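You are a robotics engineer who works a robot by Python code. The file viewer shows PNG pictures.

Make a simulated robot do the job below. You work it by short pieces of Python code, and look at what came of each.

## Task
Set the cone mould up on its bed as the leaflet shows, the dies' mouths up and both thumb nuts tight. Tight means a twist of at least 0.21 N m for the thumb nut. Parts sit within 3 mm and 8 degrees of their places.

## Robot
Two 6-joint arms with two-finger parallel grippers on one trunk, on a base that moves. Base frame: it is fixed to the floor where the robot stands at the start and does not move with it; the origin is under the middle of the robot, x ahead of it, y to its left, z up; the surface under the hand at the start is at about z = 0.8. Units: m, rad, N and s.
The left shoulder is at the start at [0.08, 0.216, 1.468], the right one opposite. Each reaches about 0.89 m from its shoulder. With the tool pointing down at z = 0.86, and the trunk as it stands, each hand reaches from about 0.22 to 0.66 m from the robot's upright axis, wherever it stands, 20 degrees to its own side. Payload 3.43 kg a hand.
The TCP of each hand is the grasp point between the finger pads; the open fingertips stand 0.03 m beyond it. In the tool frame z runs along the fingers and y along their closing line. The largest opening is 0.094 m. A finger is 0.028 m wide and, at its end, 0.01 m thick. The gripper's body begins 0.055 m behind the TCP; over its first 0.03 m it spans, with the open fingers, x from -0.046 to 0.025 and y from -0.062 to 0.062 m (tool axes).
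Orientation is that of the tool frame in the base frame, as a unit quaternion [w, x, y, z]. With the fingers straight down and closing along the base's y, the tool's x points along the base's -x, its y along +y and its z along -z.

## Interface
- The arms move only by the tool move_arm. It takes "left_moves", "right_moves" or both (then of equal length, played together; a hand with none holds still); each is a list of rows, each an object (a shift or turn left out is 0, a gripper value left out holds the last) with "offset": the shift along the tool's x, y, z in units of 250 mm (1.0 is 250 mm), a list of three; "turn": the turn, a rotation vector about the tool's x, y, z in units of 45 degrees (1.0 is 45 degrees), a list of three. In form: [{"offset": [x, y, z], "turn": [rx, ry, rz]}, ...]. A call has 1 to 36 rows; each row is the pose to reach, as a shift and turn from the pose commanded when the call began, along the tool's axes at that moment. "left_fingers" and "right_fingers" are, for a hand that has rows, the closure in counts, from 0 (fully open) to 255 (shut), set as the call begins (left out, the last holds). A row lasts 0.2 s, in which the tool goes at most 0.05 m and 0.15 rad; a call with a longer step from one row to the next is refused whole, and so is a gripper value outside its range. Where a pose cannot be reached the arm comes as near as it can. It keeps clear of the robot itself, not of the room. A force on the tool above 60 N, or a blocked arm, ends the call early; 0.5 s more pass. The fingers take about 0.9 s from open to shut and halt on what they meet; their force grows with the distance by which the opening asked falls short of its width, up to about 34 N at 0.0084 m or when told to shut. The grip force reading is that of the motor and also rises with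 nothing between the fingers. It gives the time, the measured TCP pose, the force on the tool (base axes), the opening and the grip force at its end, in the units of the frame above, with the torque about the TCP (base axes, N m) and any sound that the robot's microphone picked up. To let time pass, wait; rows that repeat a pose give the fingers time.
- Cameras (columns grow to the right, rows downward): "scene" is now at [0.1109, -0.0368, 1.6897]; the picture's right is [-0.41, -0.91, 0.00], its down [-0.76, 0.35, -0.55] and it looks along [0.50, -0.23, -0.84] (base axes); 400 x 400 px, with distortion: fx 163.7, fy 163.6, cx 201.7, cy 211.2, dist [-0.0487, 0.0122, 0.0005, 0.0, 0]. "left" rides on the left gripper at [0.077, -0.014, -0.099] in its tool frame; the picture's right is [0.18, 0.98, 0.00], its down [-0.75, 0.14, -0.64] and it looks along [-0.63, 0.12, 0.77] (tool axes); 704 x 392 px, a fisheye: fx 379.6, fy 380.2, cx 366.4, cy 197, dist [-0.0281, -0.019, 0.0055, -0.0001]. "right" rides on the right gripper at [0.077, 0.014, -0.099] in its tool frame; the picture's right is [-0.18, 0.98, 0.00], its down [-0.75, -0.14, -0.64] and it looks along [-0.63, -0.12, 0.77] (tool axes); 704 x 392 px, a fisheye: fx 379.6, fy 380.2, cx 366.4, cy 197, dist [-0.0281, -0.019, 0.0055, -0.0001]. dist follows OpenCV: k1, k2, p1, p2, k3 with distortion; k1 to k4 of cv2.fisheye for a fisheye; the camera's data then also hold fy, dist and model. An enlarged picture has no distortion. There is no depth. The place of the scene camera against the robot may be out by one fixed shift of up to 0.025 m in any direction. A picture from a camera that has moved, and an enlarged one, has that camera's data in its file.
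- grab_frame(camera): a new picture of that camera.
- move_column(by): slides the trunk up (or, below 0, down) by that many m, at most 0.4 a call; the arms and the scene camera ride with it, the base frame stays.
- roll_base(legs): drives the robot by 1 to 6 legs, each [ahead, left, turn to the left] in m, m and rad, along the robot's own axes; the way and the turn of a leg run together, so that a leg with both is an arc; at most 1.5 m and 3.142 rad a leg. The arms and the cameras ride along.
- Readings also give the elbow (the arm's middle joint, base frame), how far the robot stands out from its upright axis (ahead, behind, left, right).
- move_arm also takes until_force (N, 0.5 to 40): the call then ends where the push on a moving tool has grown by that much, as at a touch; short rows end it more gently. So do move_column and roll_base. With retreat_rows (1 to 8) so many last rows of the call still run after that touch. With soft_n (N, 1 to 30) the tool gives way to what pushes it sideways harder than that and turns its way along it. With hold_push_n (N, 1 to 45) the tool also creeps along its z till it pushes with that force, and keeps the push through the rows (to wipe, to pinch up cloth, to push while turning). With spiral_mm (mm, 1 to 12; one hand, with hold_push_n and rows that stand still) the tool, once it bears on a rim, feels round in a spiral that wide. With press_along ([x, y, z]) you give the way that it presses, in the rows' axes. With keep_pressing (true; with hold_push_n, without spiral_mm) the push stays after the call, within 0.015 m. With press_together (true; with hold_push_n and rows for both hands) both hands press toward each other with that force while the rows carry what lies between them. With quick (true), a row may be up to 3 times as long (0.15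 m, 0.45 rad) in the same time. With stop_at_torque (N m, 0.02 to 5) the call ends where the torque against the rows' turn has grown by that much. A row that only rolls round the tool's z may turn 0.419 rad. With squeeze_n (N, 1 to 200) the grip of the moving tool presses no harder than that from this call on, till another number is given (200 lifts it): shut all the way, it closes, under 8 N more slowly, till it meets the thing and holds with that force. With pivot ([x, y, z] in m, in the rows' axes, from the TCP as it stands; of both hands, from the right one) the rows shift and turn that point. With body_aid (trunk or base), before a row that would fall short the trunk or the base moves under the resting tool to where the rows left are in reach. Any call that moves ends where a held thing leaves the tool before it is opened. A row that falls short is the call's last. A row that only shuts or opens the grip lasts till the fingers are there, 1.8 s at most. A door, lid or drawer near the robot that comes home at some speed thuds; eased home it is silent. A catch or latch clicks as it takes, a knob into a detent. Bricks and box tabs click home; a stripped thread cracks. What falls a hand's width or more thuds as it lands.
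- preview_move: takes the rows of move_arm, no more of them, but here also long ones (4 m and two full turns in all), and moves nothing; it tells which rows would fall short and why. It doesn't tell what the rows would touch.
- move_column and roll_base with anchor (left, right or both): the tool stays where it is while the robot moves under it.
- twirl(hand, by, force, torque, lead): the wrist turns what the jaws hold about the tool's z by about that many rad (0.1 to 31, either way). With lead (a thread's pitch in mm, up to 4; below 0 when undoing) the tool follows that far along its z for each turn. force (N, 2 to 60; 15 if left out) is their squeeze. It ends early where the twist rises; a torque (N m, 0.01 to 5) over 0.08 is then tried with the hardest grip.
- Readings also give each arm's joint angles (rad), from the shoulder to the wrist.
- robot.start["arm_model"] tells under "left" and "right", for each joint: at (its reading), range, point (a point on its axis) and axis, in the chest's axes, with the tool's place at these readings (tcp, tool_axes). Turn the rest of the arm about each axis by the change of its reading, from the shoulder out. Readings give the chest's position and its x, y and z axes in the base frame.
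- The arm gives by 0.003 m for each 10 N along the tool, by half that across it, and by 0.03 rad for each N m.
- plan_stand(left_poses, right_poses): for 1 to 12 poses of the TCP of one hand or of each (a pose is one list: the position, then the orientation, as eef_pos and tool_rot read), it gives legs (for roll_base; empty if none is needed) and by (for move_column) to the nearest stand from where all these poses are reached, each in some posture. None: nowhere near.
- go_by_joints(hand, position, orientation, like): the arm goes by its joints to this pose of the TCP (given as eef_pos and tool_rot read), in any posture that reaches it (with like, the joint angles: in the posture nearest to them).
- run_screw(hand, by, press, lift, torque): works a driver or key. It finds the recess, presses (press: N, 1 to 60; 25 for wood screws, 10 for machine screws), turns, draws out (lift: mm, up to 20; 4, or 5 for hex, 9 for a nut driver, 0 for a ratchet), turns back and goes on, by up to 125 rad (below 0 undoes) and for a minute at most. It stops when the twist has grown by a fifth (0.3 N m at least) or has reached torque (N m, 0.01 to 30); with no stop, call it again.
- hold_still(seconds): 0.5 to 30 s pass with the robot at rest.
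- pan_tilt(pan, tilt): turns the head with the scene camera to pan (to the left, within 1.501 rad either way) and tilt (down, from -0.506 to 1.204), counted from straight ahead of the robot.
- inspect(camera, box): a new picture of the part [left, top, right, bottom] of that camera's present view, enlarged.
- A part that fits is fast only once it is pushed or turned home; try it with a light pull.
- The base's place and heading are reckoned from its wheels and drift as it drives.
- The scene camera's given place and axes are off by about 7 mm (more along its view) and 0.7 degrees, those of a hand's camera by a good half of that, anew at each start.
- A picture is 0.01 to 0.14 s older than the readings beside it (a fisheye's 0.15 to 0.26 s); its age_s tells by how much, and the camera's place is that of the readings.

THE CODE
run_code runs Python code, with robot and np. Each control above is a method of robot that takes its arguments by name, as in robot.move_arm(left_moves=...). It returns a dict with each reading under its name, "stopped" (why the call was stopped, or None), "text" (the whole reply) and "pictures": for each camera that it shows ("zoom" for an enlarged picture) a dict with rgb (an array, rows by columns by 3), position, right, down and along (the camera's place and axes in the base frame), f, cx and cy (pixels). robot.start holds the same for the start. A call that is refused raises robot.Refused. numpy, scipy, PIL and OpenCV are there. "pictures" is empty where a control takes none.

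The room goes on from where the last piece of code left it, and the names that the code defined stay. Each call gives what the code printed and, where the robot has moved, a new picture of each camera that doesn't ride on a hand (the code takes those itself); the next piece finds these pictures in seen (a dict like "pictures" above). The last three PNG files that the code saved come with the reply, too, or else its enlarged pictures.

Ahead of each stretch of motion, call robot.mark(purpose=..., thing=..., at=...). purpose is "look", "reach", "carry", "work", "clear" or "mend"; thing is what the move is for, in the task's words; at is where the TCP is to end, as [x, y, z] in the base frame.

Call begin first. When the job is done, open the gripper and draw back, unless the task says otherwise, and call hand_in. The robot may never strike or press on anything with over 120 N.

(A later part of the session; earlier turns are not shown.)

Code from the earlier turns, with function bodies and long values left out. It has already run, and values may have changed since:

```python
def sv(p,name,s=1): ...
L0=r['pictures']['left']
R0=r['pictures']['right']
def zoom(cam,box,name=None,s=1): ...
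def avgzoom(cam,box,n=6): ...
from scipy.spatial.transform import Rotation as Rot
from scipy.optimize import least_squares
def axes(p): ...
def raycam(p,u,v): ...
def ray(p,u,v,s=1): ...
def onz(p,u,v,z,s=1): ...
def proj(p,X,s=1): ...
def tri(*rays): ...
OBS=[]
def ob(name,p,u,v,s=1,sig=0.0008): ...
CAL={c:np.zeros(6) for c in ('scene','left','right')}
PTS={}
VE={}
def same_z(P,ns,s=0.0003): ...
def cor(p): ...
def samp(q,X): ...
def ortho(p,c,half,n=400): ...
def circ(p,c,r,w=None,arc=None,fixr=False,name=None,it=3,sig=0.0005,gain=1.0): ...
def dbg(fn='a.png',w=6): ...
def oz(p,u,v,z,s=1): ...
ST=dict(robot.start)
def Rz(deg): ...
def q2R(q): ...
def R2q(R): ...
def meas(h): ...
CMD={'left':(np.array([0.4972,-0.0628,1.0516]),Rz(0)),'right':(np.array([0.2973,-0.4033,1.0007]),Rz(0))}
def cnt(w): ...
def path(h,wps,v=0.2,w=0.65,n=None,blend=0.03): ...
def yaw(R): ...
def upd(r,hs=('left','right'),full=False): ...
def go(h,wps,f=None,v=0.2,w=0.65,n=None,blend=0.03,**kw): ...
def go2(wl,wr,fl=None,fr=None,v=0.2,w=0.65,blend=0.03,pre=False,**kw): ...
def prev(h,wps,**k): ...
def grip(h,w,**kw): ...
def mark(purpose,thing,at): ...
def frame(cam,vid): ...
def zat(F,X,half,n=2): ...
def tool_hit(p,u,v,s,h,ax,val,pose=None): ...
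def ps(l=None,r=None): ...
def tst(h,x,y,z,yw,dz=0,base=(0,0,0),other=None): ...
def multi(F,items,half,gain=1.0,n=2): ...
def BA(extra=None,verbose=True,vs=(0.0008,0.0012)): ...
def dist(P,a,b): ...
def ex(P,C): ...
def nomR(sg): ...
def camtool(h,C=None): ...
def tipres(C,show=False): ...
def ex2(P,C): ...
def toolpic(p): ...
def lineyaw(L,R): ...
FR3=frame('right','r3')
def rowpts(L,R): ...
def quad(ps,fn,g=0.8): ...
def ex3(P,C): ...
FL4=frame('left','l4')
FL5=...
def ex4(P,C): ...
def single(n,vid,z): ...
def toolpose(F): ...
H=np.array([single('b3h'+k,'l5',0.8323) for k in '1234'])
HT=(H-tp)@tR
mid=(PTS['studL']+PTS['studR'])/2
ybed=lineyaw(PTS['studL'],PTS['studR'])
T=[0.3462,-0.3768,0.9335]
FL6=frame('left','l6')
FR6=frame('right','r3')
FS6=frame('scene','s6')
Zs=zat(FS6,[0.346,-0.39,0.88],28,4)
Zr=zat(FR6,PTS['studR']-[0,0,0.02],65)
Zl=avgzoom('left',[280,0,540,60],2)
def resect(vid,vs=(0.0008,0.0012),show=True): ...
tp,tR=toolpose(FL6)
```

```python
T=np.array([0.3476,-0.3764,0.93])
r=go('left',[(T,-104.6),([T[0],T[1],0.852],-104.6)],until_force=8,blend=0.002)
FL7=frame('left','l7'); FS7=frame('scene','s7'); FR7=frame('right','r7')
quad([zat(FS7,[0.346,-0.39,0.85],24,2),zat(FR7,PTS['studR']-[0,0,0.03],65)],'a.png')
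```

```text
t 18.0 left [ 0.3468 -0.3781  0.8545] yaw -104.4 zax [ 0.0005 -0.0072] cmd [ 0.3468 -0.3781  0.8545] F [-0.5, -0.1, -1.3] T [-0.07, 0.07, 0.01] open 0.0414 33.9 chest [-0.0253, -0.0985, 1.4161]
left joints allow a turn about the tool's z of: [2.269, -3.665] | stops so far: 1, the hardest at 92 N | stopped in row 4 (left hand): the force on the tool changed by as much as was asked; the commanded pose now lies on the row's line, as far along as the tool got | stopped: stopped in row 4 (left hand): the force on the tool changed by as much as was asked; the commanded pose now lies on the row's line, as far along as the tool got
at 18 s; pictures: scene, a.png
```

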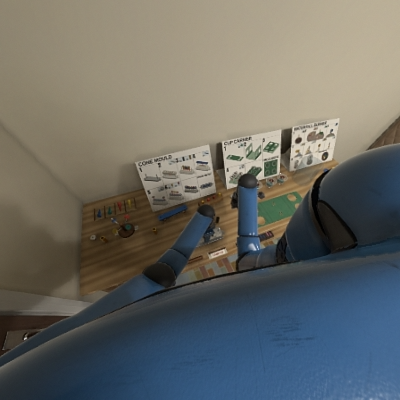

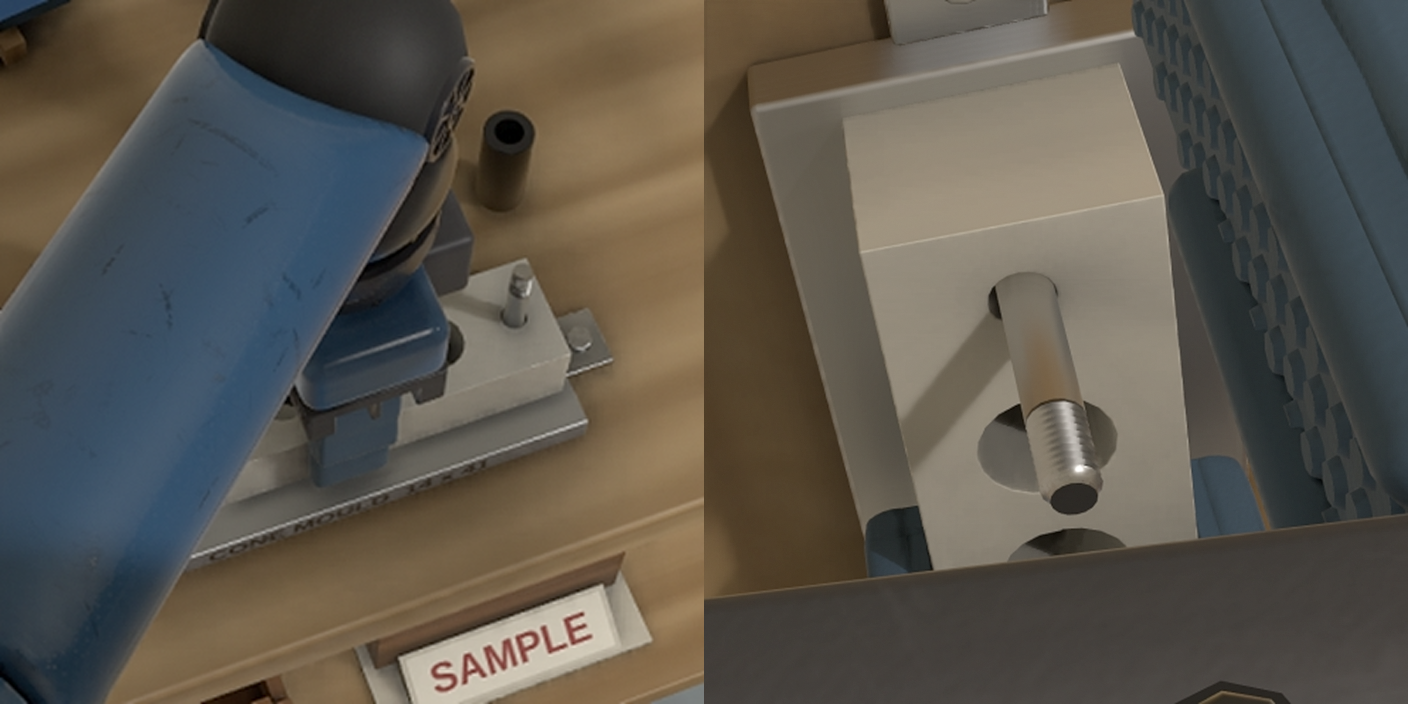

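```python
Z0=dict(offset=[0,0,0])
def online(h,start,end):
    m=meas(h)[0]; d=end-start; L=np.linalg.norm(d)
    return start+d*np.clip((m-start)@d/max(L*L,1e-12),0,1)
def go(h,wps,f=None,v=0.2,w=0.65,n=None,blend=0.03,first=False,**kw):
    rows,end=path(h,wps,v,w,n,blend); a={h+'_moves':([Z0] if first else [])+rows}
    if f is not None: a[h+'_fingers']=cnt(f)
    st=np.array(wps[-2][0],float) if len(wps)>1 else CMD[h][0]
    r=robot.move_arm(**a,**kw); ST.update({k:v for k,v in r.items() if k!='pictures'})
    if not r['stopped']: CMD[h]=end
    elif "row's line" in r['stopped']: CMD[h]=(online(h,st,end[0]),end[1])
    else: CMD[h]=meas(h)
    return upd(r,(h,))
def go2(wl,wr,fl=None,fr=None,v=0.2,w=0.65,blend=0.03,pre=False,first=False,**kw):
    n=max(len(path('left',wl,v,w,None,blend)[0]),len(path('right',wr,v,w,None,blend)[0]))
    a,ea=path('left',wl,v,w,n,blend); b,eb=path('right',wr,v,w,n,blend)
    if pre: t=robot.preview_move(left_moves=a,right_moves=b)['text']; print(n,t); return t.startswith('every row')
    if fl is not None: kw['left_fingers']=cnt(fl)
    if fr is not None: kw['right_fingers']=cnt(fr)
    z=[Z0] if first else []
    r=robot.move_arm(left_moves=z+a,right_moves=z+b,**kw); ST.update({k:v for k,v in r.items() if k!='pictures'})
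    CMD['left'],CMD['right']=(ea,eb) if not r['stopped'] else (meas('left'),meas('right'))
    return upd(r)
def prev(h,wps,**k):
    rows,_=path(h,wps,**k); t=robot.preview_move(**{h+'_moves':rows})['text']; print(len(rows),t); return t.startswith('every row')
def at(p,z): return np.array([p[0],p[1],z])
CMD['left']=(np.array([0.3476,-0.3764,0.8545]),CMD['left'][1])
b2=PTS['brass2']; k1=PTS['black1']
wl=[(at(CMD['left'][0],0.955),-104.6),([0.50,-0.10,0.975],None),(at(b2,0.965),-45),(at(b2,0.89),-45)]
wr=[(at(k1+[-0.01,-0.02,0],0.92),75.6),(at(k1,0.89),75.6)]
if go2(wl,wr,pre=True,v=0.22):
    mark('clear','mould block',wl[0][0])
    grip('left',0.054)
    mark('reach','dies',wl[-1][0])
    go2(wl,wr,fr=0.044,v=0.22)
    FL8=frame('left','l8'); FR8=frame('right','r8'); FS8=frame('scene','s8'); sv(FL8,'a.png',1.5); sv(FR8,'b.png',1.5)
    S9=zat(FS8,[0.40,-0.38,0.84],32,4); sv(S9,'c.png',2.5)
```

```text
18 every row is in reach
t 18.8 left [ 0.3483 -0.3771  0.8541] yaw -104.4 zax [0.0044 0.0009] cmd [ 0.3476 -0.3764  0.8545] F [-0.4, 0.1, -0.5] T [0.01, -0.01, 0.0] open 0.0537 0.0 chest [-0.0254, -0.0986, 1.4162]
left joints allow a turn about the tool's z of: [2.269, -3.665] | stops so far: 1, the hardest at 92 N | stopped: None
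t 22.8 left [0.6331 0.079  0.8913] yaw -44.9 zax [ 0.0074 -0.0031] cmd [0.6336 0.0791 0.89  ] F [-0.5, 0.8, 0.0] T [-0.02, 0.0, -0.02] open 0.0537 0.0 chest [-0.0239, -0.0977, 1.4164]
t 22.8 right [ 0.3907 -0.4949  0.8894] yaw 75.6 zax [ 0.0009 -0.0044] cmd [ 0.3896 -0.4955  0.89  ] F [-0.2, 0.2, 0.0] T [-0.04, 0.01, -0.04] open 0.0443 0.1 chest [-0.0239, -0.0977, 1.4164]
left joints allow a turn about the tool's z of: [2.269, -3.665] | right joints allow a turn about the tool's z of: [4.712, -1.222] | stops so far: 1, the hardest at 92 N | stopped: None
at 23 s; pictures: scene, a.png, b.png, c.png
```

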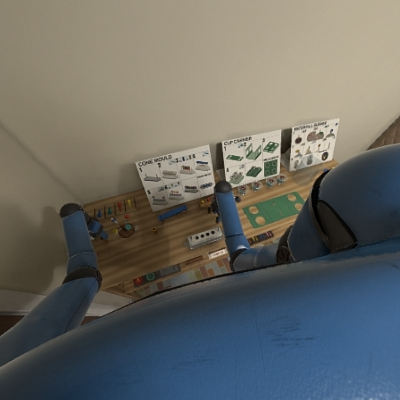

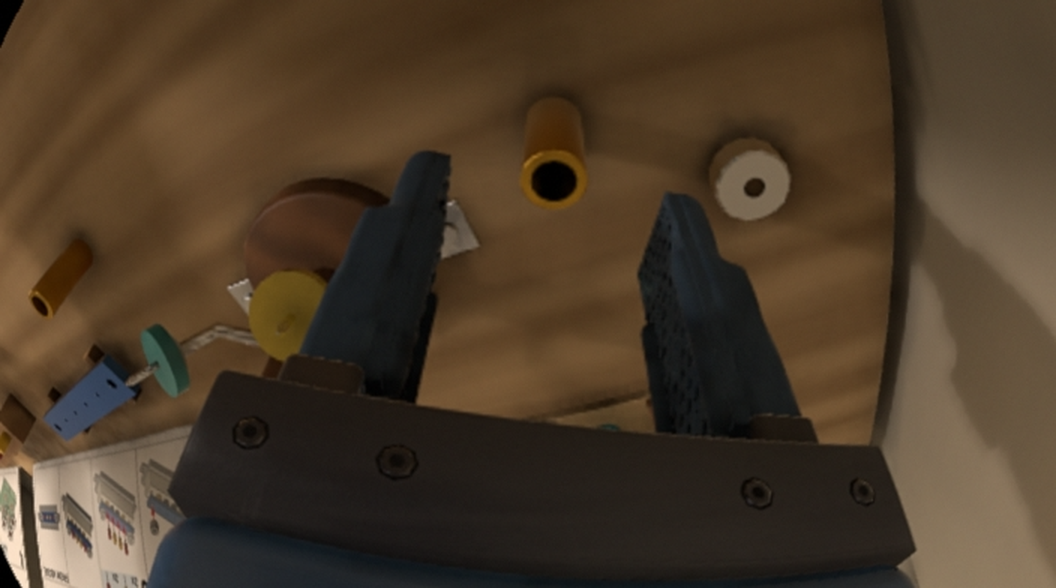

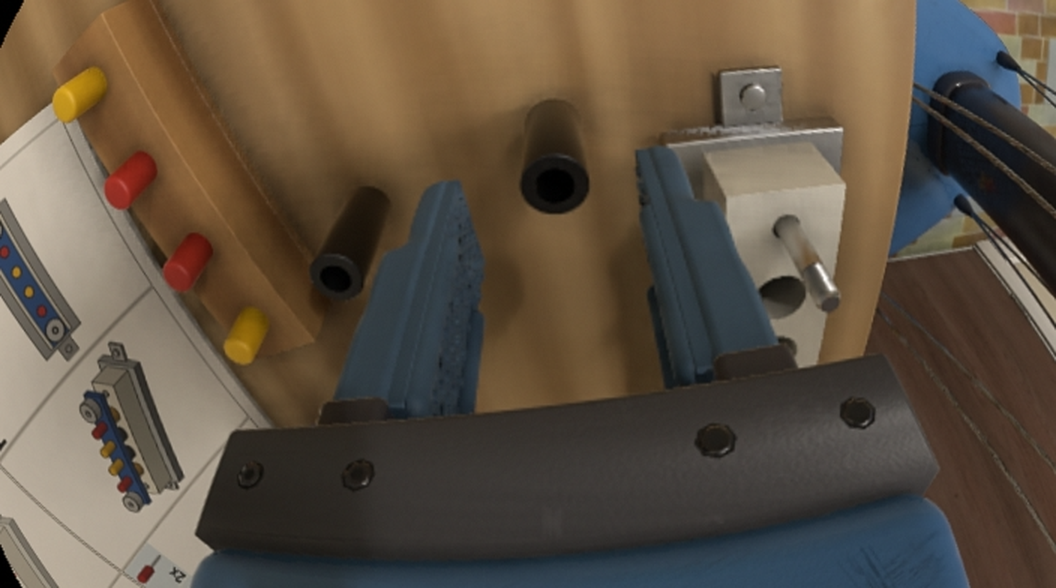

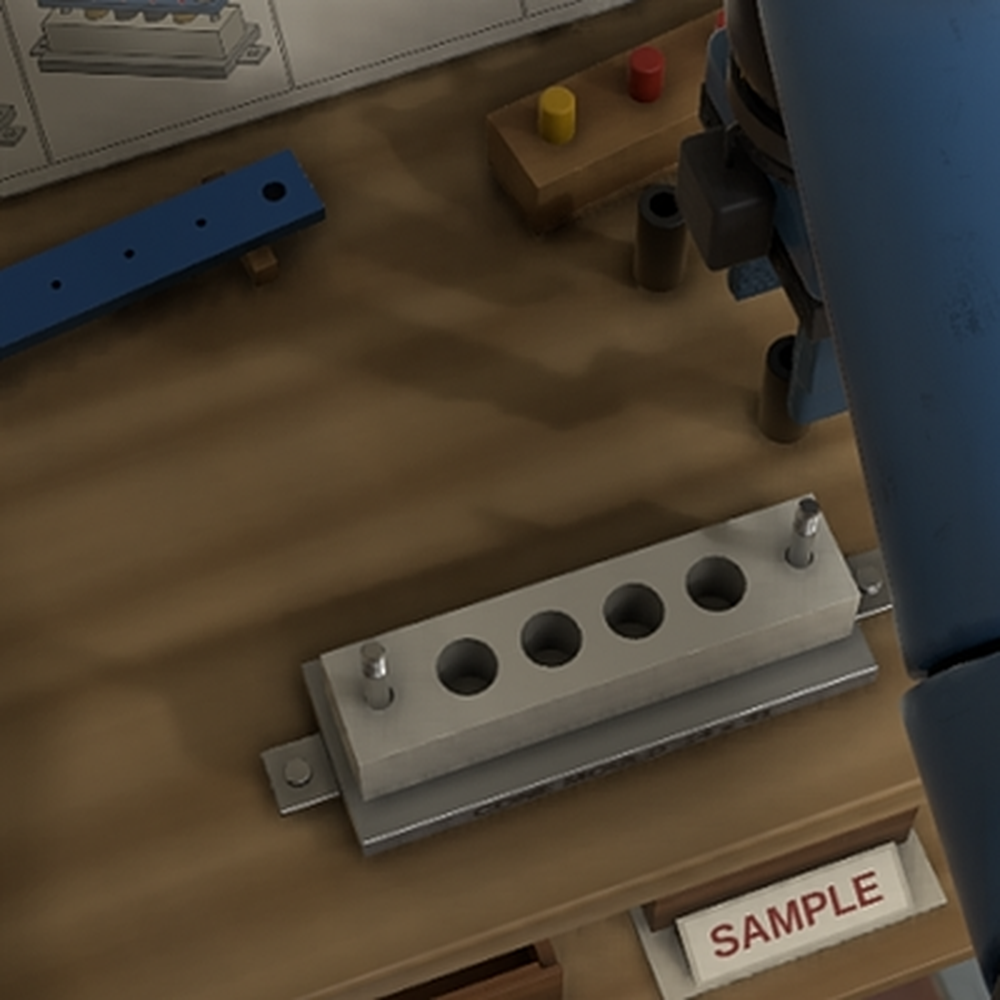

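```python
multi(FL8,[('brass2',0.0069,None,dict(w=0.002)),('nutL',0.0043,oz(FL8,754,187,0.816,1.5)),('brass1',0.0069,oz(FL8,41,303,0.848,1.5),dict(w=0.002)),('barhL',0.0046,oz(FL8,111,383,0.8205,1.5),dict(w=0.003,it=4))],32)
multi(FR8,[('black1',0.0056,None,dict(w=0.002)),('black2',0.0056,None,dict(w=0.002)),('studR',0.003,oz(FR8,829,301,0.8823,1.5),dict(w=0.0008))],32)
rp=rowpts(at(PTS['studL'],0.8443),at(PTS['studR'],0.8443))
for k in '1234': circ(S9,rp[k],0.0102,w=0.002,name='h'+k)
for k in '234R': circ(S9,PTS['barh'+k],0.0044 if k=='R' else 0.0017,w=0.0012,name='barh'+k)
ob('boltL',S9,297,772,2.5); ob('bedFL',S9,363,845,2.5)
q=zat(FR8,rp['4'],32); circ(q,rp['4'],0.0105,w=0.0015,arc=(90,290),fixr=True,name='h4')
dbg()
P1=zat(FR8,oz(FR8,100,130,0.85,1.5),60); P2=zat(FR8,oz(FR8,215,305,0.85,1.5),60); Q=zat(FR8,PTS['boltR'],75); quad([P1,P2,Q,zat(FL8,PTS['nutL'],45)],'b.png')
print([oz(FL8,u,v,0.80,1.5) for u,v in ((884,20),(894,200),(875,420))])
```

```text
brass2 l8 [0.6324 0.0798 0.8483] dia 12.81 mad 0.368
nutL l8 [0.6859 0.1318 0.816 ] dia 8.44 mad 0.008
brass1 l8 [ 0.5282 -0.1549  0.848 ] dia 15.67 mad 0.297
barhL l8 [ 0.589  -0.223   0.8205] dia 8.71 mad 0.042
black1 r8 [ 0.3897 -0.496   0.8482] dia 11.23 mad 0.006
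black2 r8 [ 0.4686 -0.4965  0.8482] dia 11.20 mad 0.012
studR r8 [ 0.3284 -0.4539  0.8823] dia 5.75 mad 0.227
h1 s8 [ 0.3573 -0.3324  0.8443] dia 20.38 mad 0.045
h2 s8 [ 0.3499 -0.3615  0.8443] dia 20.38 mad 0.065
h3 s8 [ 0.3424 -0.3905  0.8443] dia 20.34 mad 0.047
h4 s8 [ 0.3349 -0.4195  0.8443] dia 20.40 mad 0.053
barh2 s8 [ 0.5847 -0.2961  0.8206] dia 2.86 mad 0.118
barh3 s8 [ 0.5812 -0.3258  0.8206] dia 3.05 mad 0.018
barh4 s8 [ 0.578  -0.3554  0.8206] dia 2.94 mad 0.062
barhR s8 [ 0.575  -0.3864  0.8206] dia 8.51 mad 0.053
h4 r8 [ 0.3353 -0.4187  0.8443] dia 21.00 mad 0.227
[array([0.6566, 0.2106, 0.8   ]), array([0.7366, 0.1897, 0.8   ]), array([0.9017, 0.1485, 0.8   ])]
at 23 s; pictures: a.png, b.png
```

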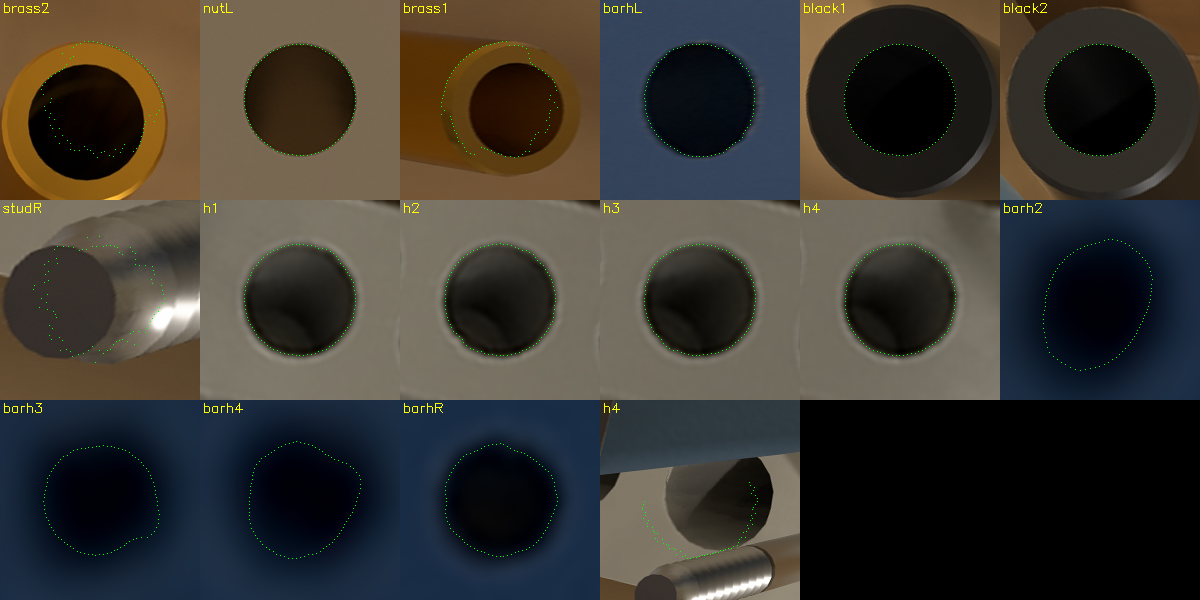

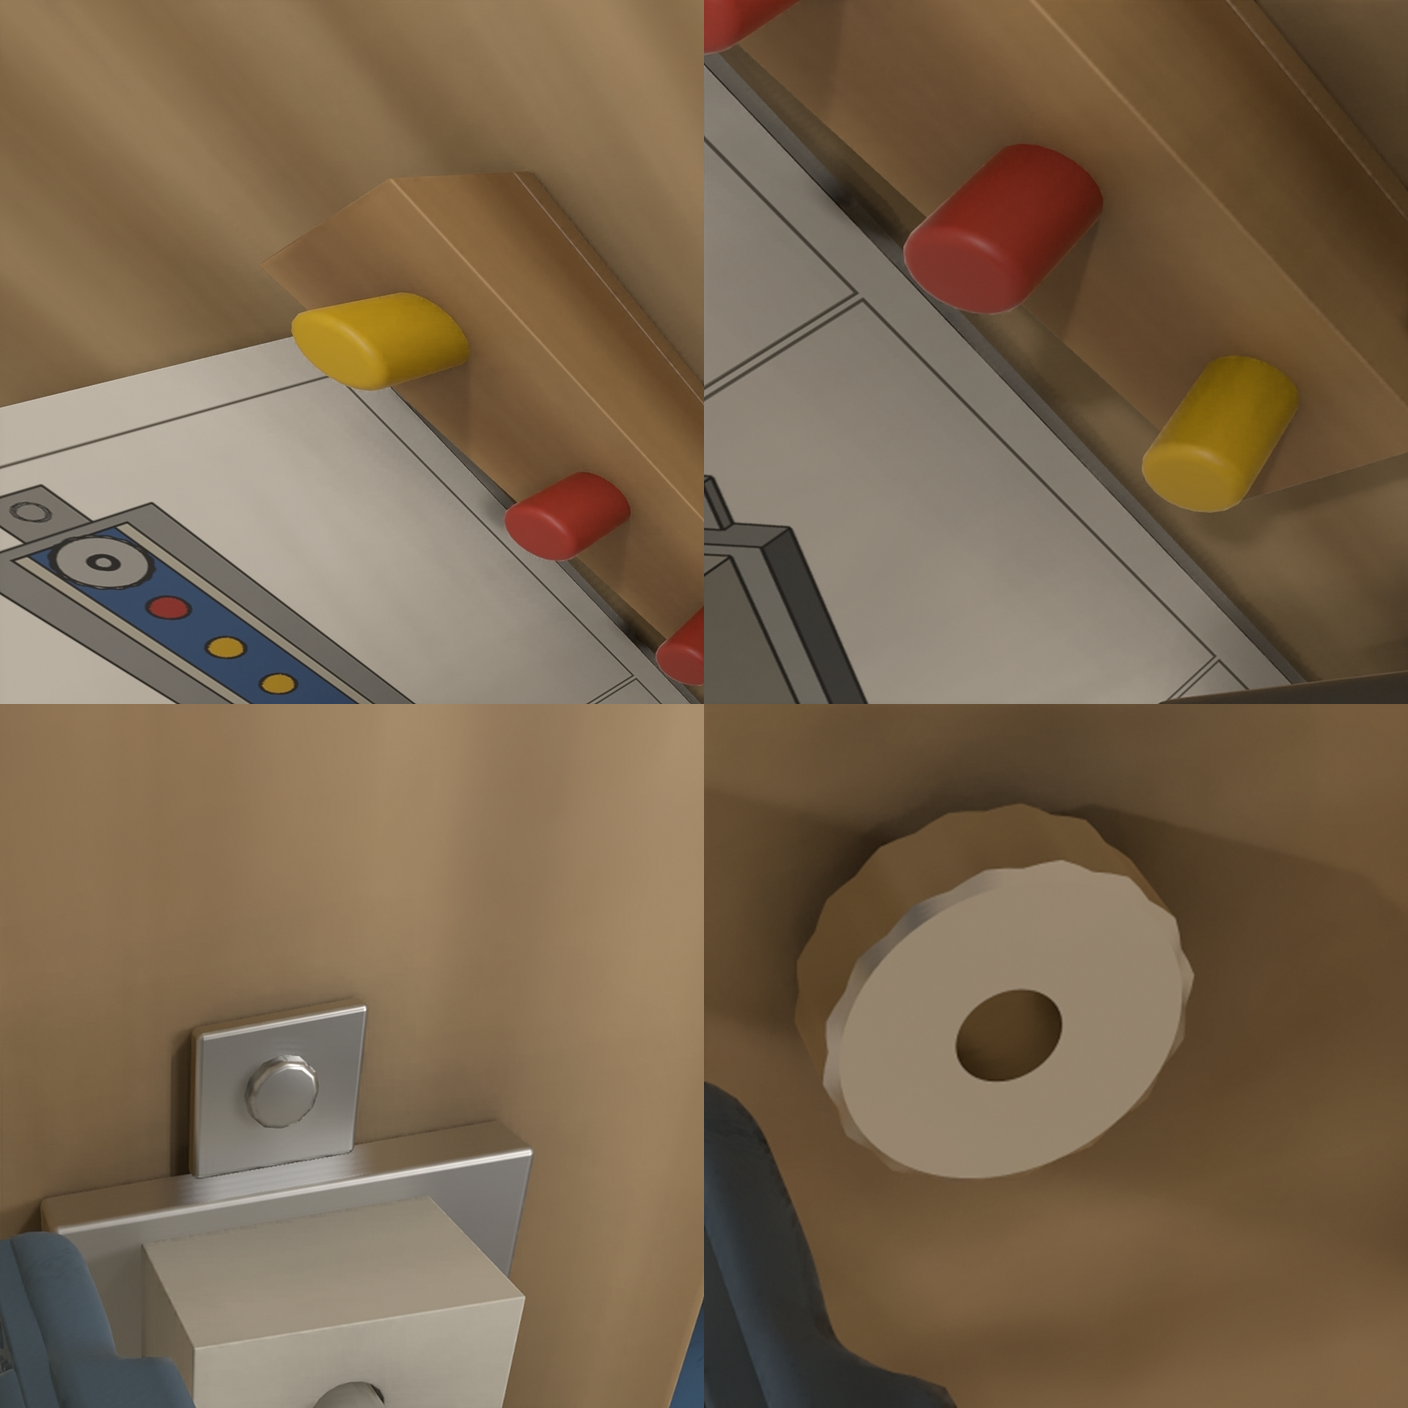

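```python
import time
A=frame('left','l8'); print(A['age_s'],FL8['age_s'],A['position'],FL8['position'],np.abs(A['rgb'].astype(float)-FL8['rgb']).mean())
for F in (FL8,A):
    circ(F,oz(F,553,181,0.8483,1.5),0.0066,w=0.0012,name='_b2')
z=zat(A,PTS['brass2'],32); print(z['age_s'],z['position']); circ(z,oz(A,553,181,0.8483,1.5),0.0066,w=0.0012,name='brass2'); circ(z,oz(A,553,181,0.8483,1.5),0.009,w=0.0006,name='_b2')
A2=frame('right','r8'); print(A2['age_s'],A2['position'],FR8['position'])
z=zat(A2,PTS['black1'],32); circ(z,PTS['black1'],0.0056,w=0.0012,name='_k1'); circ(z,PTS['black1']+[0,-0.0005,0],0.0094,w=0.0006,name='_k1')
multi(A2,[('studR',0.003,np.array([0.3283,-0.4518,0.8823]),dict(w=0.0006)),('h4',0.01,np.array([0.3365,-0.4222,0.8443]),dict(w=0.001,arc=(60,300)))],32)
multi(A,[('brass1',0.0066,np.array([0.5268,-0.157,0.848]),dict(w=0.001))],32)
dbg()
```

```text
0.234 0.234 [0.5655 0.1237 0.9917] [0.5655 0.1237 0.9917] 1.1480123299319729
_b2 l8 [0.6292 0.0813 0.8483] dia 12.67 mad 0.075
_b2 l8 [0.6293 0.0813 0.8483] dia 12.59 mad 0.068
0.234 [0.5655 0.1237 0.9917]
brass2 l8 [0.6298 0.0814 0.8483] dia 13.28 mad 0.003
_b2 l8 [0.6295 0.0816 0.8483] dia 19.14 mad 0.009
0.237 [ 0.357  -0.566   0.9872] [ 0.357  -0.566   0.9872]
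_k1 r8 [ 0.3897 -0.496   0.8482] dia 11.23 mad 0.004
_k1 r8 [ 0.3898 -0.4959  0.8482] dia 18.82 mad 0.051
studR r8 [ 0.3283 -0.4518  0.8823] dia 5.83 mad 0.017
h4 r8 [ 0.336  -0.4223  0.8443] dia 20.28 mad 0.048
brass1 l8 [ 0.5268 -0.1572  0.848 ] dia 13.22 mad 0.016
at 23 s; pictures: a.png
```

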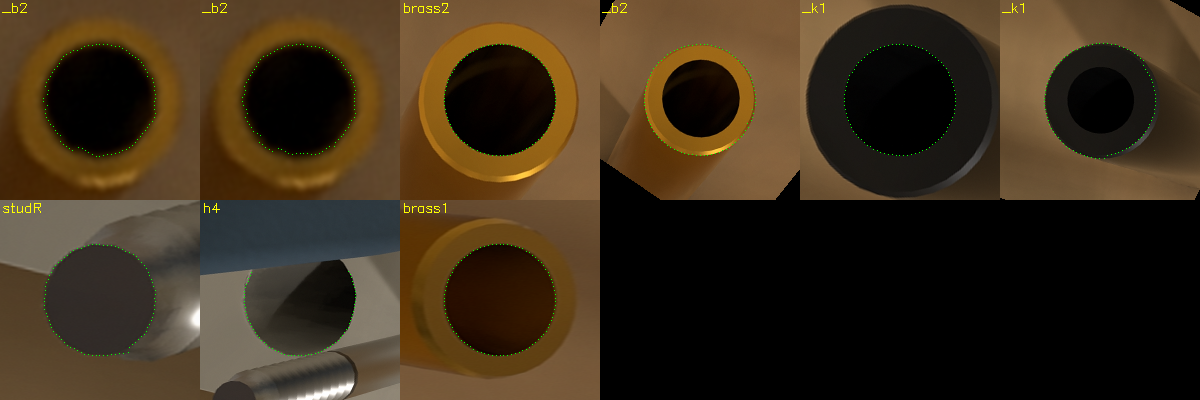

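```python
time.sleep(0.5)
r=robot.grab_frame(camera='left'); print(r['text'][:200],r.get('t')); A=r['pictures']['left']; A.update(cam='left',vid='l8'); print(A['position'],np.abs(A['rgb'].astype(float)-FL8['rgb']).mean())
if np.abs(A['rgb'].astype(float)-FL8['rgb']).mean()<1.6:
    upd(robot.hold_still(seconds=0.5)); A=frame('left','l9'); print(A['position'],np.abs(A['rgb'].astype(float)-FL8['rgb']).mean())
z=zat(A,PTS['brass2'],32); circ(z,PTS['brass2']+[-0.002,0.001,0],0.0068,w=0.003,it=5,name='_b2'); dbg()
```

```text
taken None
[0.5655 0.1237 0.9917] 1.6017859558596166
_b2 l8 [0.6298 0.0814 0.8483] dia 13.29 mad 0.003
at 23 s; pictures: a.png
```

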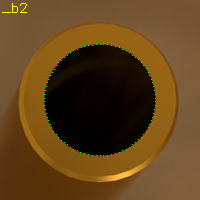

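```python
upd(robot.hold_still(seconds=0.5)); A=frame('left','l9'); print(A['position'],np.abs(A['rgb'].astype(float)-FL8['rgb']).mean())
z=zat(A,PTS['brass2'],32); circ(z,PTS['brass2']+[-0.002,0.001,0],0.0068,w=0.003,it=5,name='_b2'); dbg()
print(ST['left_joint angles'],ST['right_joint angles'])
```

```text
t 23.3 left [0.6331 0.0786 0.8914] yaw -45.0 zax [0.0071 0.0014] cmd [0.6336 0.0791 0.89  ] F [0.1, -0.1, 0.2] T [0.01, -0.01, 0.01] open 0.0537 0.1 chest [-0.0236, -0.0977, 1.4164]
t 23.3 right [ 0.3907 -0.495   0.8893] yaw 75.6 zax [ 0.0009 -0.0044] cmd [ 0.3896 -0.4955  0.89  ] F [0.0, -0.1, 0.6] T [0.01, 0.01, 0.0] open 0.0443 0.1 chest [-0.0236, -0.0977, 1.4164]
stops so far: 1, the hardest at 92 N | stopped: None
[0.5654 0.1234 0.9917] 7.6649237109616575
_b2 l9 [0.6323 0.0801 0.8483] dia 13.77 mad 0.002
[0.14, 0.548, 0.0, 1.049, 0.0, -1.59, -0.747] [0.248, 0.154, 0.0, 1.628, -0.002, -1.78, -1.747]
at 23 s; pictures: scene, a.png
```

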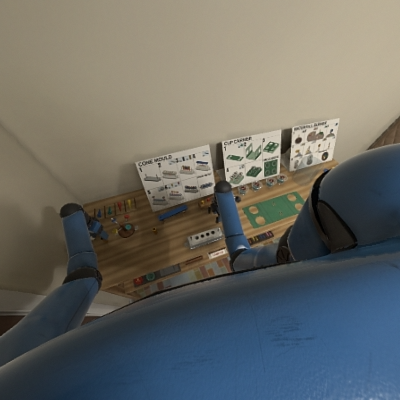

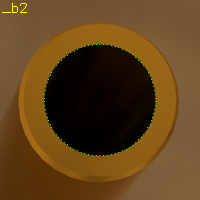

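```python
import inspect as _i
STALE={'l1':3,'l2':3,'r2':3,'l4':3,'l6':3}
OBS[:]=[o for o in OBS if o['vid'] not in ('l8','r8')]
_BA=BA
def BA2(extra,verbose):
    from collections import Counter
    cn=Counter(o['n'] for o in OBS); vids=sorted({o['vid'] for o in OBS if cn[o['n']]>1})
    k=np.repeat([STALE.get(v,1) for v in vids],3)
    _BA(extra,verbose,vs=(0.0007*k,0.0012*np.sqrt(k)))
FL9=A; FR9=frame('right','r9')
multi(FL9,[('brass2',0.0069,None,dict(w=0.002)),('nutL',0.0043,PTS['nutL']+[-0.001,0.001,0],dict(w=0.003,it=4)),('brass1',0.0069,None,dict(w=0.002)),('barhL',0.0046,None,dict(w=0.003,it=4))],32)
multi(FR9,[('black1',0.0057,None,dict(w=0.002)),('black2',0.0057,None,dict(w=0.002))],32); resect('r9')
multi(FR9,[('studR',0.003,None,dict(w=0.0008)),('h4',0.0105,rp['4'],dict(w=0.0015,arc=(60,300)))],32); resect('r9')
PTS['pin3']=2*PTS['pin2']-PTS['pin1']; PTS['pin4']=2*PTS['pin3']-PTS['pin2']
dbg()
P1=zat(FR9,(PTS['pin3']+PTS['pin4'])/2,60); P2=zat(FR9,(PTS['pin1']+PTS['pin2'])/2,60); Q=zat(FR9,PTS['boltR'],75); quad([P1,P2,Q],'b.png')
```

```text
brass2 l9 [0.6323 0.0801 0.8483] dia 13.77 mad 0.007
nutL l9 [0.6891 0.1323 0.8164] dia 8.67 mad 0.010
brass1 l9 [ 0.5255 -0.1678  0.8483] dia 13.76 mad 0.021
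barhL l9 [ 0.5899 -0.2339  0.8206] dia 8.98 mad 0.047
black1 r9 [ 0.3897 -0.4961  0.8482] dia 11.29 mad 0.006
black2 r9 [ 0.4689 -0.4967  0.8482] dia 11.26 mad 0.011
r9 [-0.0004 -0.0003  0.0016  0.0001 -0.0001 -0.0004] {'black1': 0.09, 'black2': 0.11}
studR r9 [ 0.327  -0.4499  0.8824] dia 5.96 mad 0.017
h4 r9 [ 0.335  -0.4206  0.8443] dia 20.60 mad 0.054
r9 [-0.0004 -0.0003  0.0018  0.0001  0.0004 -0.0008] {'black1': 0.08, 'black2': 0.09, 'studR': 0.07}
at 23 s; pictures: a.png, b.png
```

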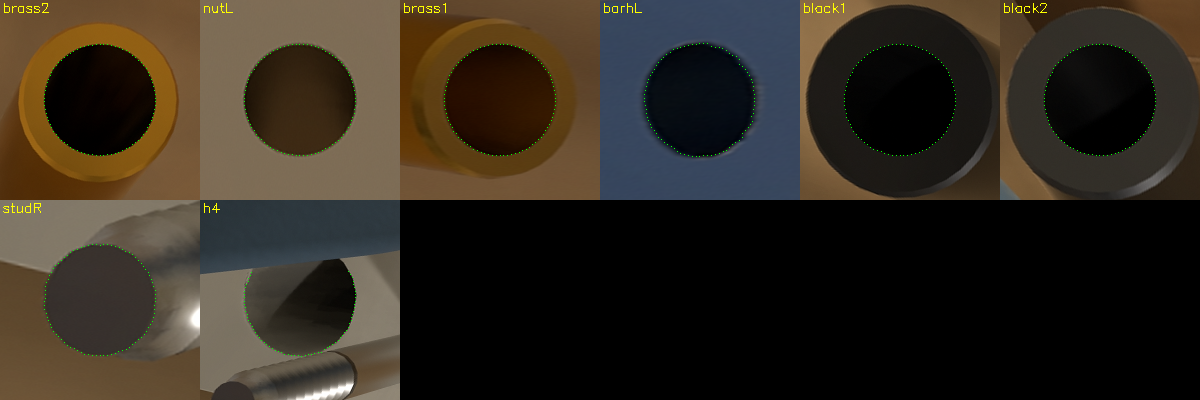

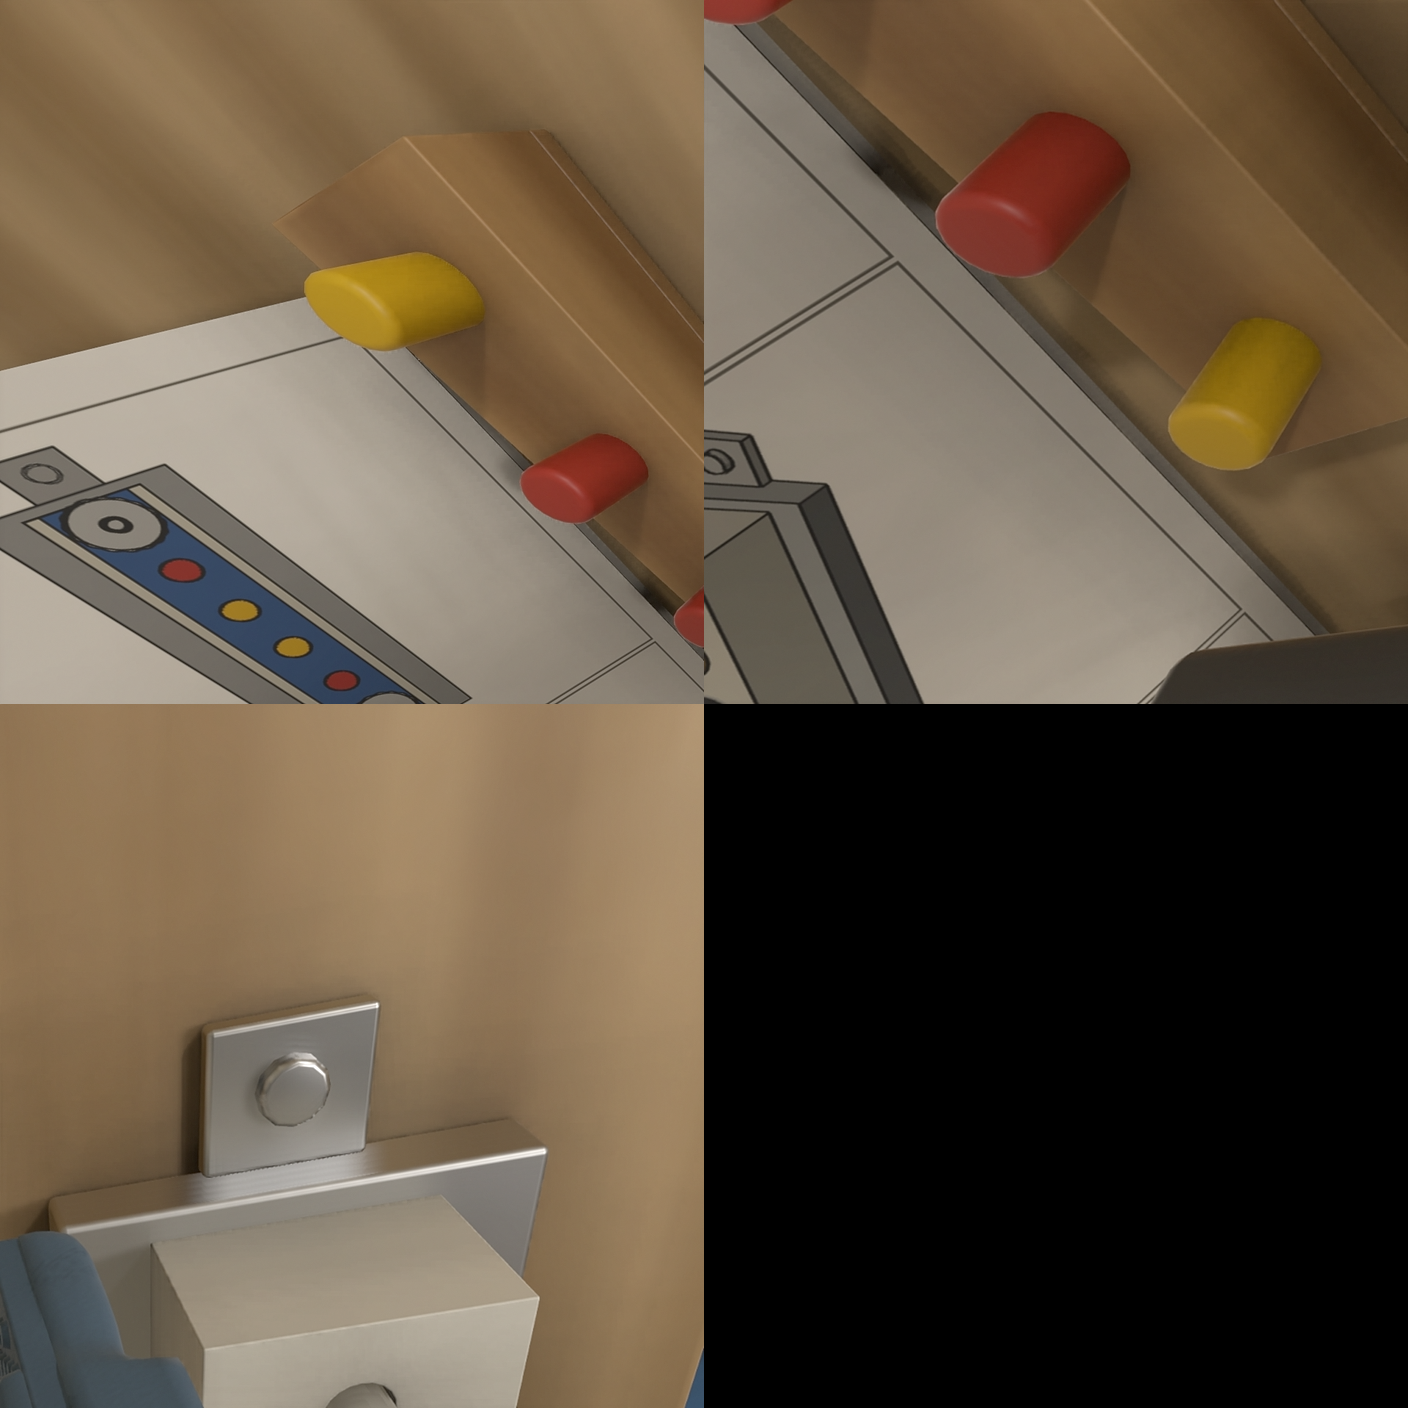

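```python
ob('pin4',P1,348,309); ob('pin3',P1,552,497); ob('pin2',P2,282,243); ob('pin1',P2,508,441); ob('boltR',Q,296,389); ob('bedFR',Q,548,447)
def ex5(P,C): return ex4(P,C)+[(P[n][2]-P['bedFL'][2]-0.032)/0.0002 for n in ('h1','h2','h3','h4') if n in P]
BA2(ex5,['stud','h','pin','bla','bra','nut','barhL','barhR','bedFL']); print(VE['l9'],VE['r9'])
for k in '123': PTS['h'+k]=single('h'+k,'s8',PTS['h4'][2]); print(PTS['h'+k])
print(single('h4','s8',PTS['h4'][2]))
tl,Rl=toolpose(FL9); tr,Rr=toolpose(FR9)
dl=PTS['brass2']-(tl+Rl[:,2]*0.023); dr=PTS['black1']-(tr+Rr[:,2]*0.023); print(tl,tr,dl,dr)
assert abs(dl[:2]).max()<0.004 and abs(dr[:2]).max()<0.004
wl=[(at(CMD['left'][0]+dl,0.8635),None)]; wr=[(at(CMD['right'][0]+dr,0.864),None)]
mark('reach','dies',wr[0][0])
r=go2(wl,wr,fl=0.04,fr=0.036,until_force=8)
if not r['stopped']:
    upd(robot.move_arm(left_moves=[Z0],right_moves=[Z0],left_fingers=255,right_fingers=255))
    FL10=frame('left','l10'); FR10=frame('right','r10')
    GL=zat(FL10,PTS['brass2']-[0,0,0.02],65); GR=zat(FR10,PTS['black1']-[0,0,0.02],65); quad([GL,GR],'a.png',0.6)
```

```text
scene [ 0.01    0.0226 -0.0073  0.0012  0.0036 -0.0048] +- [0.0018 0.0023 0.0014 0.0025 0.0018 0.0012]
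left [ 0.     -0.0015  0.0013  0.0024 -0.0023 -0.0033] +- [0.0002 0.0004 0.0006 0.0011 0.0011 0.0009]
right [-0.0022  0.0005 -0.0005 -0.001   0.0037 -0.0009] +- [0.0002 0.0005 0.0007 0.0015 0.0012 0.0009]
barhL [ 0.5908 -0.2359  0.8202] [0.0004 0.0004 0.0006] [0.1  0.01 0.04 0.16 0.02 0.09]
barhR [ 0.5749 -0.3868  0.8202] [0.0004 0.0004 0.0006] [0.27 0.03 0.05 0.05 0.04 0.06 0.18 0.19]
bedFL [ 0.3359 -0.2762  0.812 ] [0.0004 0.0004 0.0006] [0.17 0.38 0.13 0.26 0.11 0.55]
bedFLb [ 0.3365 -0.2754  0.8001] [0.0005 0.0005 0.0007] [0.11 0.1 ]
black1 [ 0.3897 -0.4952  0.8481] [0.0004 0.0004 0.0006] [0.13 0.03 0.05 0.07 0.29 0.04]
black2 [ 0.4698 -0.4958  0.8481] [0.0004 0.0004 0.0006] [0.13 0.55 0.18 0.17 0.19 0.21 0.07 0.14]
brass1 [ 0.5263 -0.1689  0.8482] [0.0004 0.0004 0.0006] [0.21 0.03 0.05 0.07]
brass2 [0.6332 0.0795 0.8481] [0.0006 0.0006 0.0006] [0.31 0.27 0.22 0.  ]
h4 [ 0.3351 -0.4202  0.844 ] [0.0004 0.0005 0.0006] [0.02 0.  ]
nutL [0.69   0.1318 0.8163] [0.0008 0.0007 0.0008] [0.13 0.33 0.01]
nutR [ 0.4798 -0.6869  0.8163] [0.0006 0.0007 0.0008] [0.07 0.35 0.1 ]
pin1 [ 0.5288 -0.4882  0.8537] [0.0005 0.0004 0.0007] [0.08 0.68 0.41 0.11]
pin2 [ 0.5258 -0.5276  0.8539] [0.0005 0.0005 0.0007] [0.32 0.79 0.52 0.24]
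pin3 [ 0.5223 -0.5675  0.8538] [0.0007 0.0005 0.0007] [0.03 0.  ]
studL [ 0.3647 -0.3025  0.8821] [0.0004 0.0004 0.0006] [0.21 0.07 0.02 0.01 0.   0.  ]
studR [ 0.3272 -0.4495  0.8821] [0.0004 0.0004 0.0006] [0.1  0.14 0.05]
chi2 148.4 obs 205
[ 0.0005 -0.0004  0.0001 -0.0002 -0.0003 -0.0002] [-0.0002  0.      0.001   0.0004  0.0004  0.0001]
[ 0.3574 -0.333   0.844 ]
[ 0.35   -0.3621  0.844 ]
[ 0.3426 -0.3911  0.844 ]
[ 0.3351 -0.4202  0.844 ]
[0.6314 0.0787 0.8934] [ 0.3897 -0.495   0.8891] [ 0.0016  0.0009 -0.0223] [-0.     -0.0003 -0.018 ]
t 24.7 left [0.6349 0.0806 0.8678] yaw -45.0 zax [0.0071 0.0014] cmd [0.6352 0.08   0.8635] F [-0.1, -0.2, 0.0] T [0.01, 0.02, -0.04] open 0.0398 0.1 chest [-0.0234, -0.0975, 1.4164]
t 24.7 right [ 0.391  -0.4954  0.8636] yaw 75.6 zax [-0.0004 -0.0028] cmd [ 0.3895 -0.4958  0.864 ] F [-0.8, -0.2, -0.1] T [0.02, 0.0, 0.02] open 0.036 0.1 chest [-0.0234, -0.0975, 1.4164]
left joints allow a turn about the tool's z of: [2.269, -3.665] | right joints allow a turn about the tool's z of: [4.712, -1.222] | stops so far: 1, the hardest at 92 N | stopped: None
t 25.7 left [0.6351 0.0805 0.8675] yaw -44.9 zax [0.0089 0.0006] cmd [0.6352 0.08   0.8635] F [-0.3, -0.6, 0.1] T [-0.01, 0.0, -0.04] open 0.0193 34.0 chest [-0.0235, -0.0976, 1.4164]
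t 25.7 right [ 0.3913 -0.4955  0.8632] yaw 75.6 zax [-0.0004 -0.0028] cmd [ 0.3895 -0.4958  0.864 ] F [0.1, 0.4, -1.2] T [0.02, 0.01, -0.02] open 0.0192 34.1 chest [-0.0235, -0.0976, 1.4164]
left joints allow a turn about the tool's z of: [2.269, -3.665] | right joints allow a turn about the tool's z of: [4.712, -1.222] | stops so far: 1, the hardest at 92 N | stopped: None
at 26 s; pictures: scene, a.png
```

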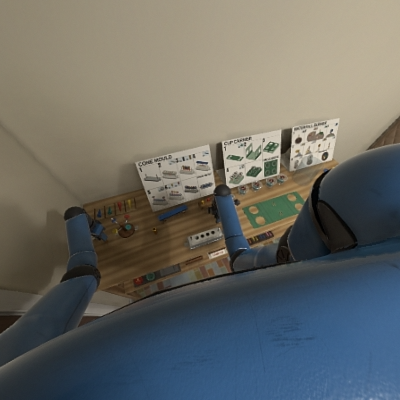

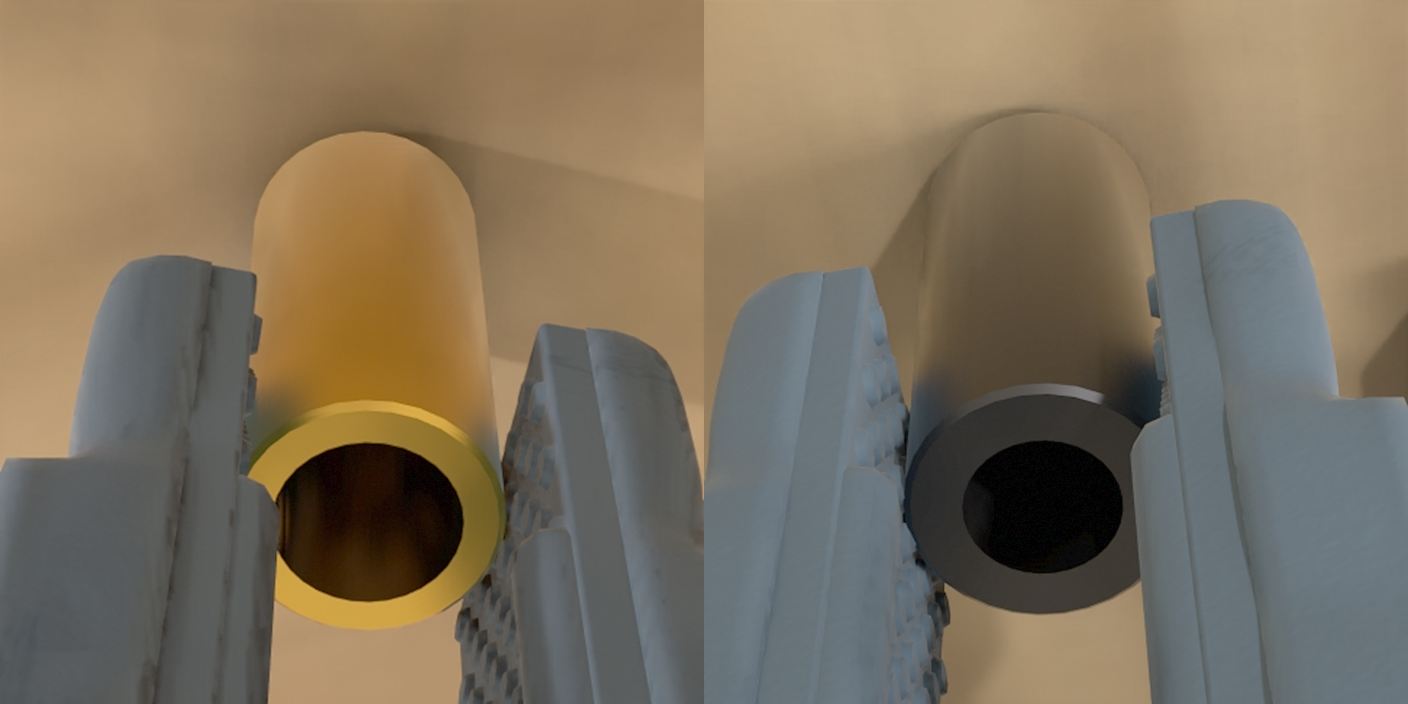

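```python
CAL['none']=np.zeros(6); FLIP=np.diag([1.,-1,-1])
def upic(p):
    q=dict(p); o,R=camtool(p['cam']); q['position']=FLIP@o; q['right'],q['down'],q['along']=(FLIP@R).T; q['cam']='none'; q['vid']='tool'; return q
def ztool(h,Xt,half,n=2):
    F=dict(L0 if h=='left' else R0); u,v=proj(upic(F),FLIP@np.array(Xt,float))
    p=avgzoom(h,[int(u-half),int(max(0,v-half)),int(u+half),int(v+half)],n); p.update(cam=h,vid='tool'); return p
def tcirc(p,Xt,r,true_r=None,**k):
    q=upic(p); c,rr=circ(q,FLIP@np.array(Xt,float),r,name='_t',**k)
    if true_r: c=q['position']+(c-q['position'])*true_r/rr
    return FLIP@c
def die_in_hand(h,rm,ztop):
    p=ztool(h,[0,0,0.035],70)
    top=tcirc(p,[0,0,ztop],rm,rm,w=0.0022,it=4,gain=2)
    bot=tcirc(p,top+[0,0,0.0472],0.00995,w=0.0015,arc=(-65,65),fixr=True,gain=2)
    print('die top',top,'bottom',bot); return top,bot
DL=die_in_hand('left',0.0069,0.020); DR=die_in_hand('right',0.00569,0.016)
for F in (FL10,FR10): tp,tR=toolpose(F); print(tp,'vertical in tool',tR.T@[0,0,-1.])
dbg()
h2=PTS['h2']
wr=[(at(CMD['right'][0],0.93),None),(at(h2+[0.004,-0.012,0],0.928),None),(at(h2,0.9125),75.6)]
wl=[([0.632,0.081,0.955],-45),([0.50,0.035,0.96],None),([0.42,-0.15,0.95],-104.4)]
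okk=go2(wl,wr,pre=True)
```

```text
_t tool [ 0.0001 -0.0002 -0.02  ] dia 13.80 mad 0.017
_t tool [-0.0001 -0.     -0.0672] dia 19.90 mad 0.032
die top [0.0001 0.0002 0.02  ] bottom [-0.0001  0.      0.0672]
_t tool [-0.0008  0.0002 -0.016 ] dia 11.48 mad 0.004
_t tool [-0.001   0.0002 -0.0622] dia 19.90 mad 0.023
die top [-0.0001 -0.0001  0.015 ] bottom [-0.001  -0.0002  0.0622]
[0.6345 0.0796 0.8684] vertical in tool [ 0.007  -0.0043  1.    ]
[ 0.3903 -0.4966  0.8635] vertical in tool [-0.0003  0.0005  1.    ]
13 every row is in reach
at 26 s; pictures: scene, a.png
```

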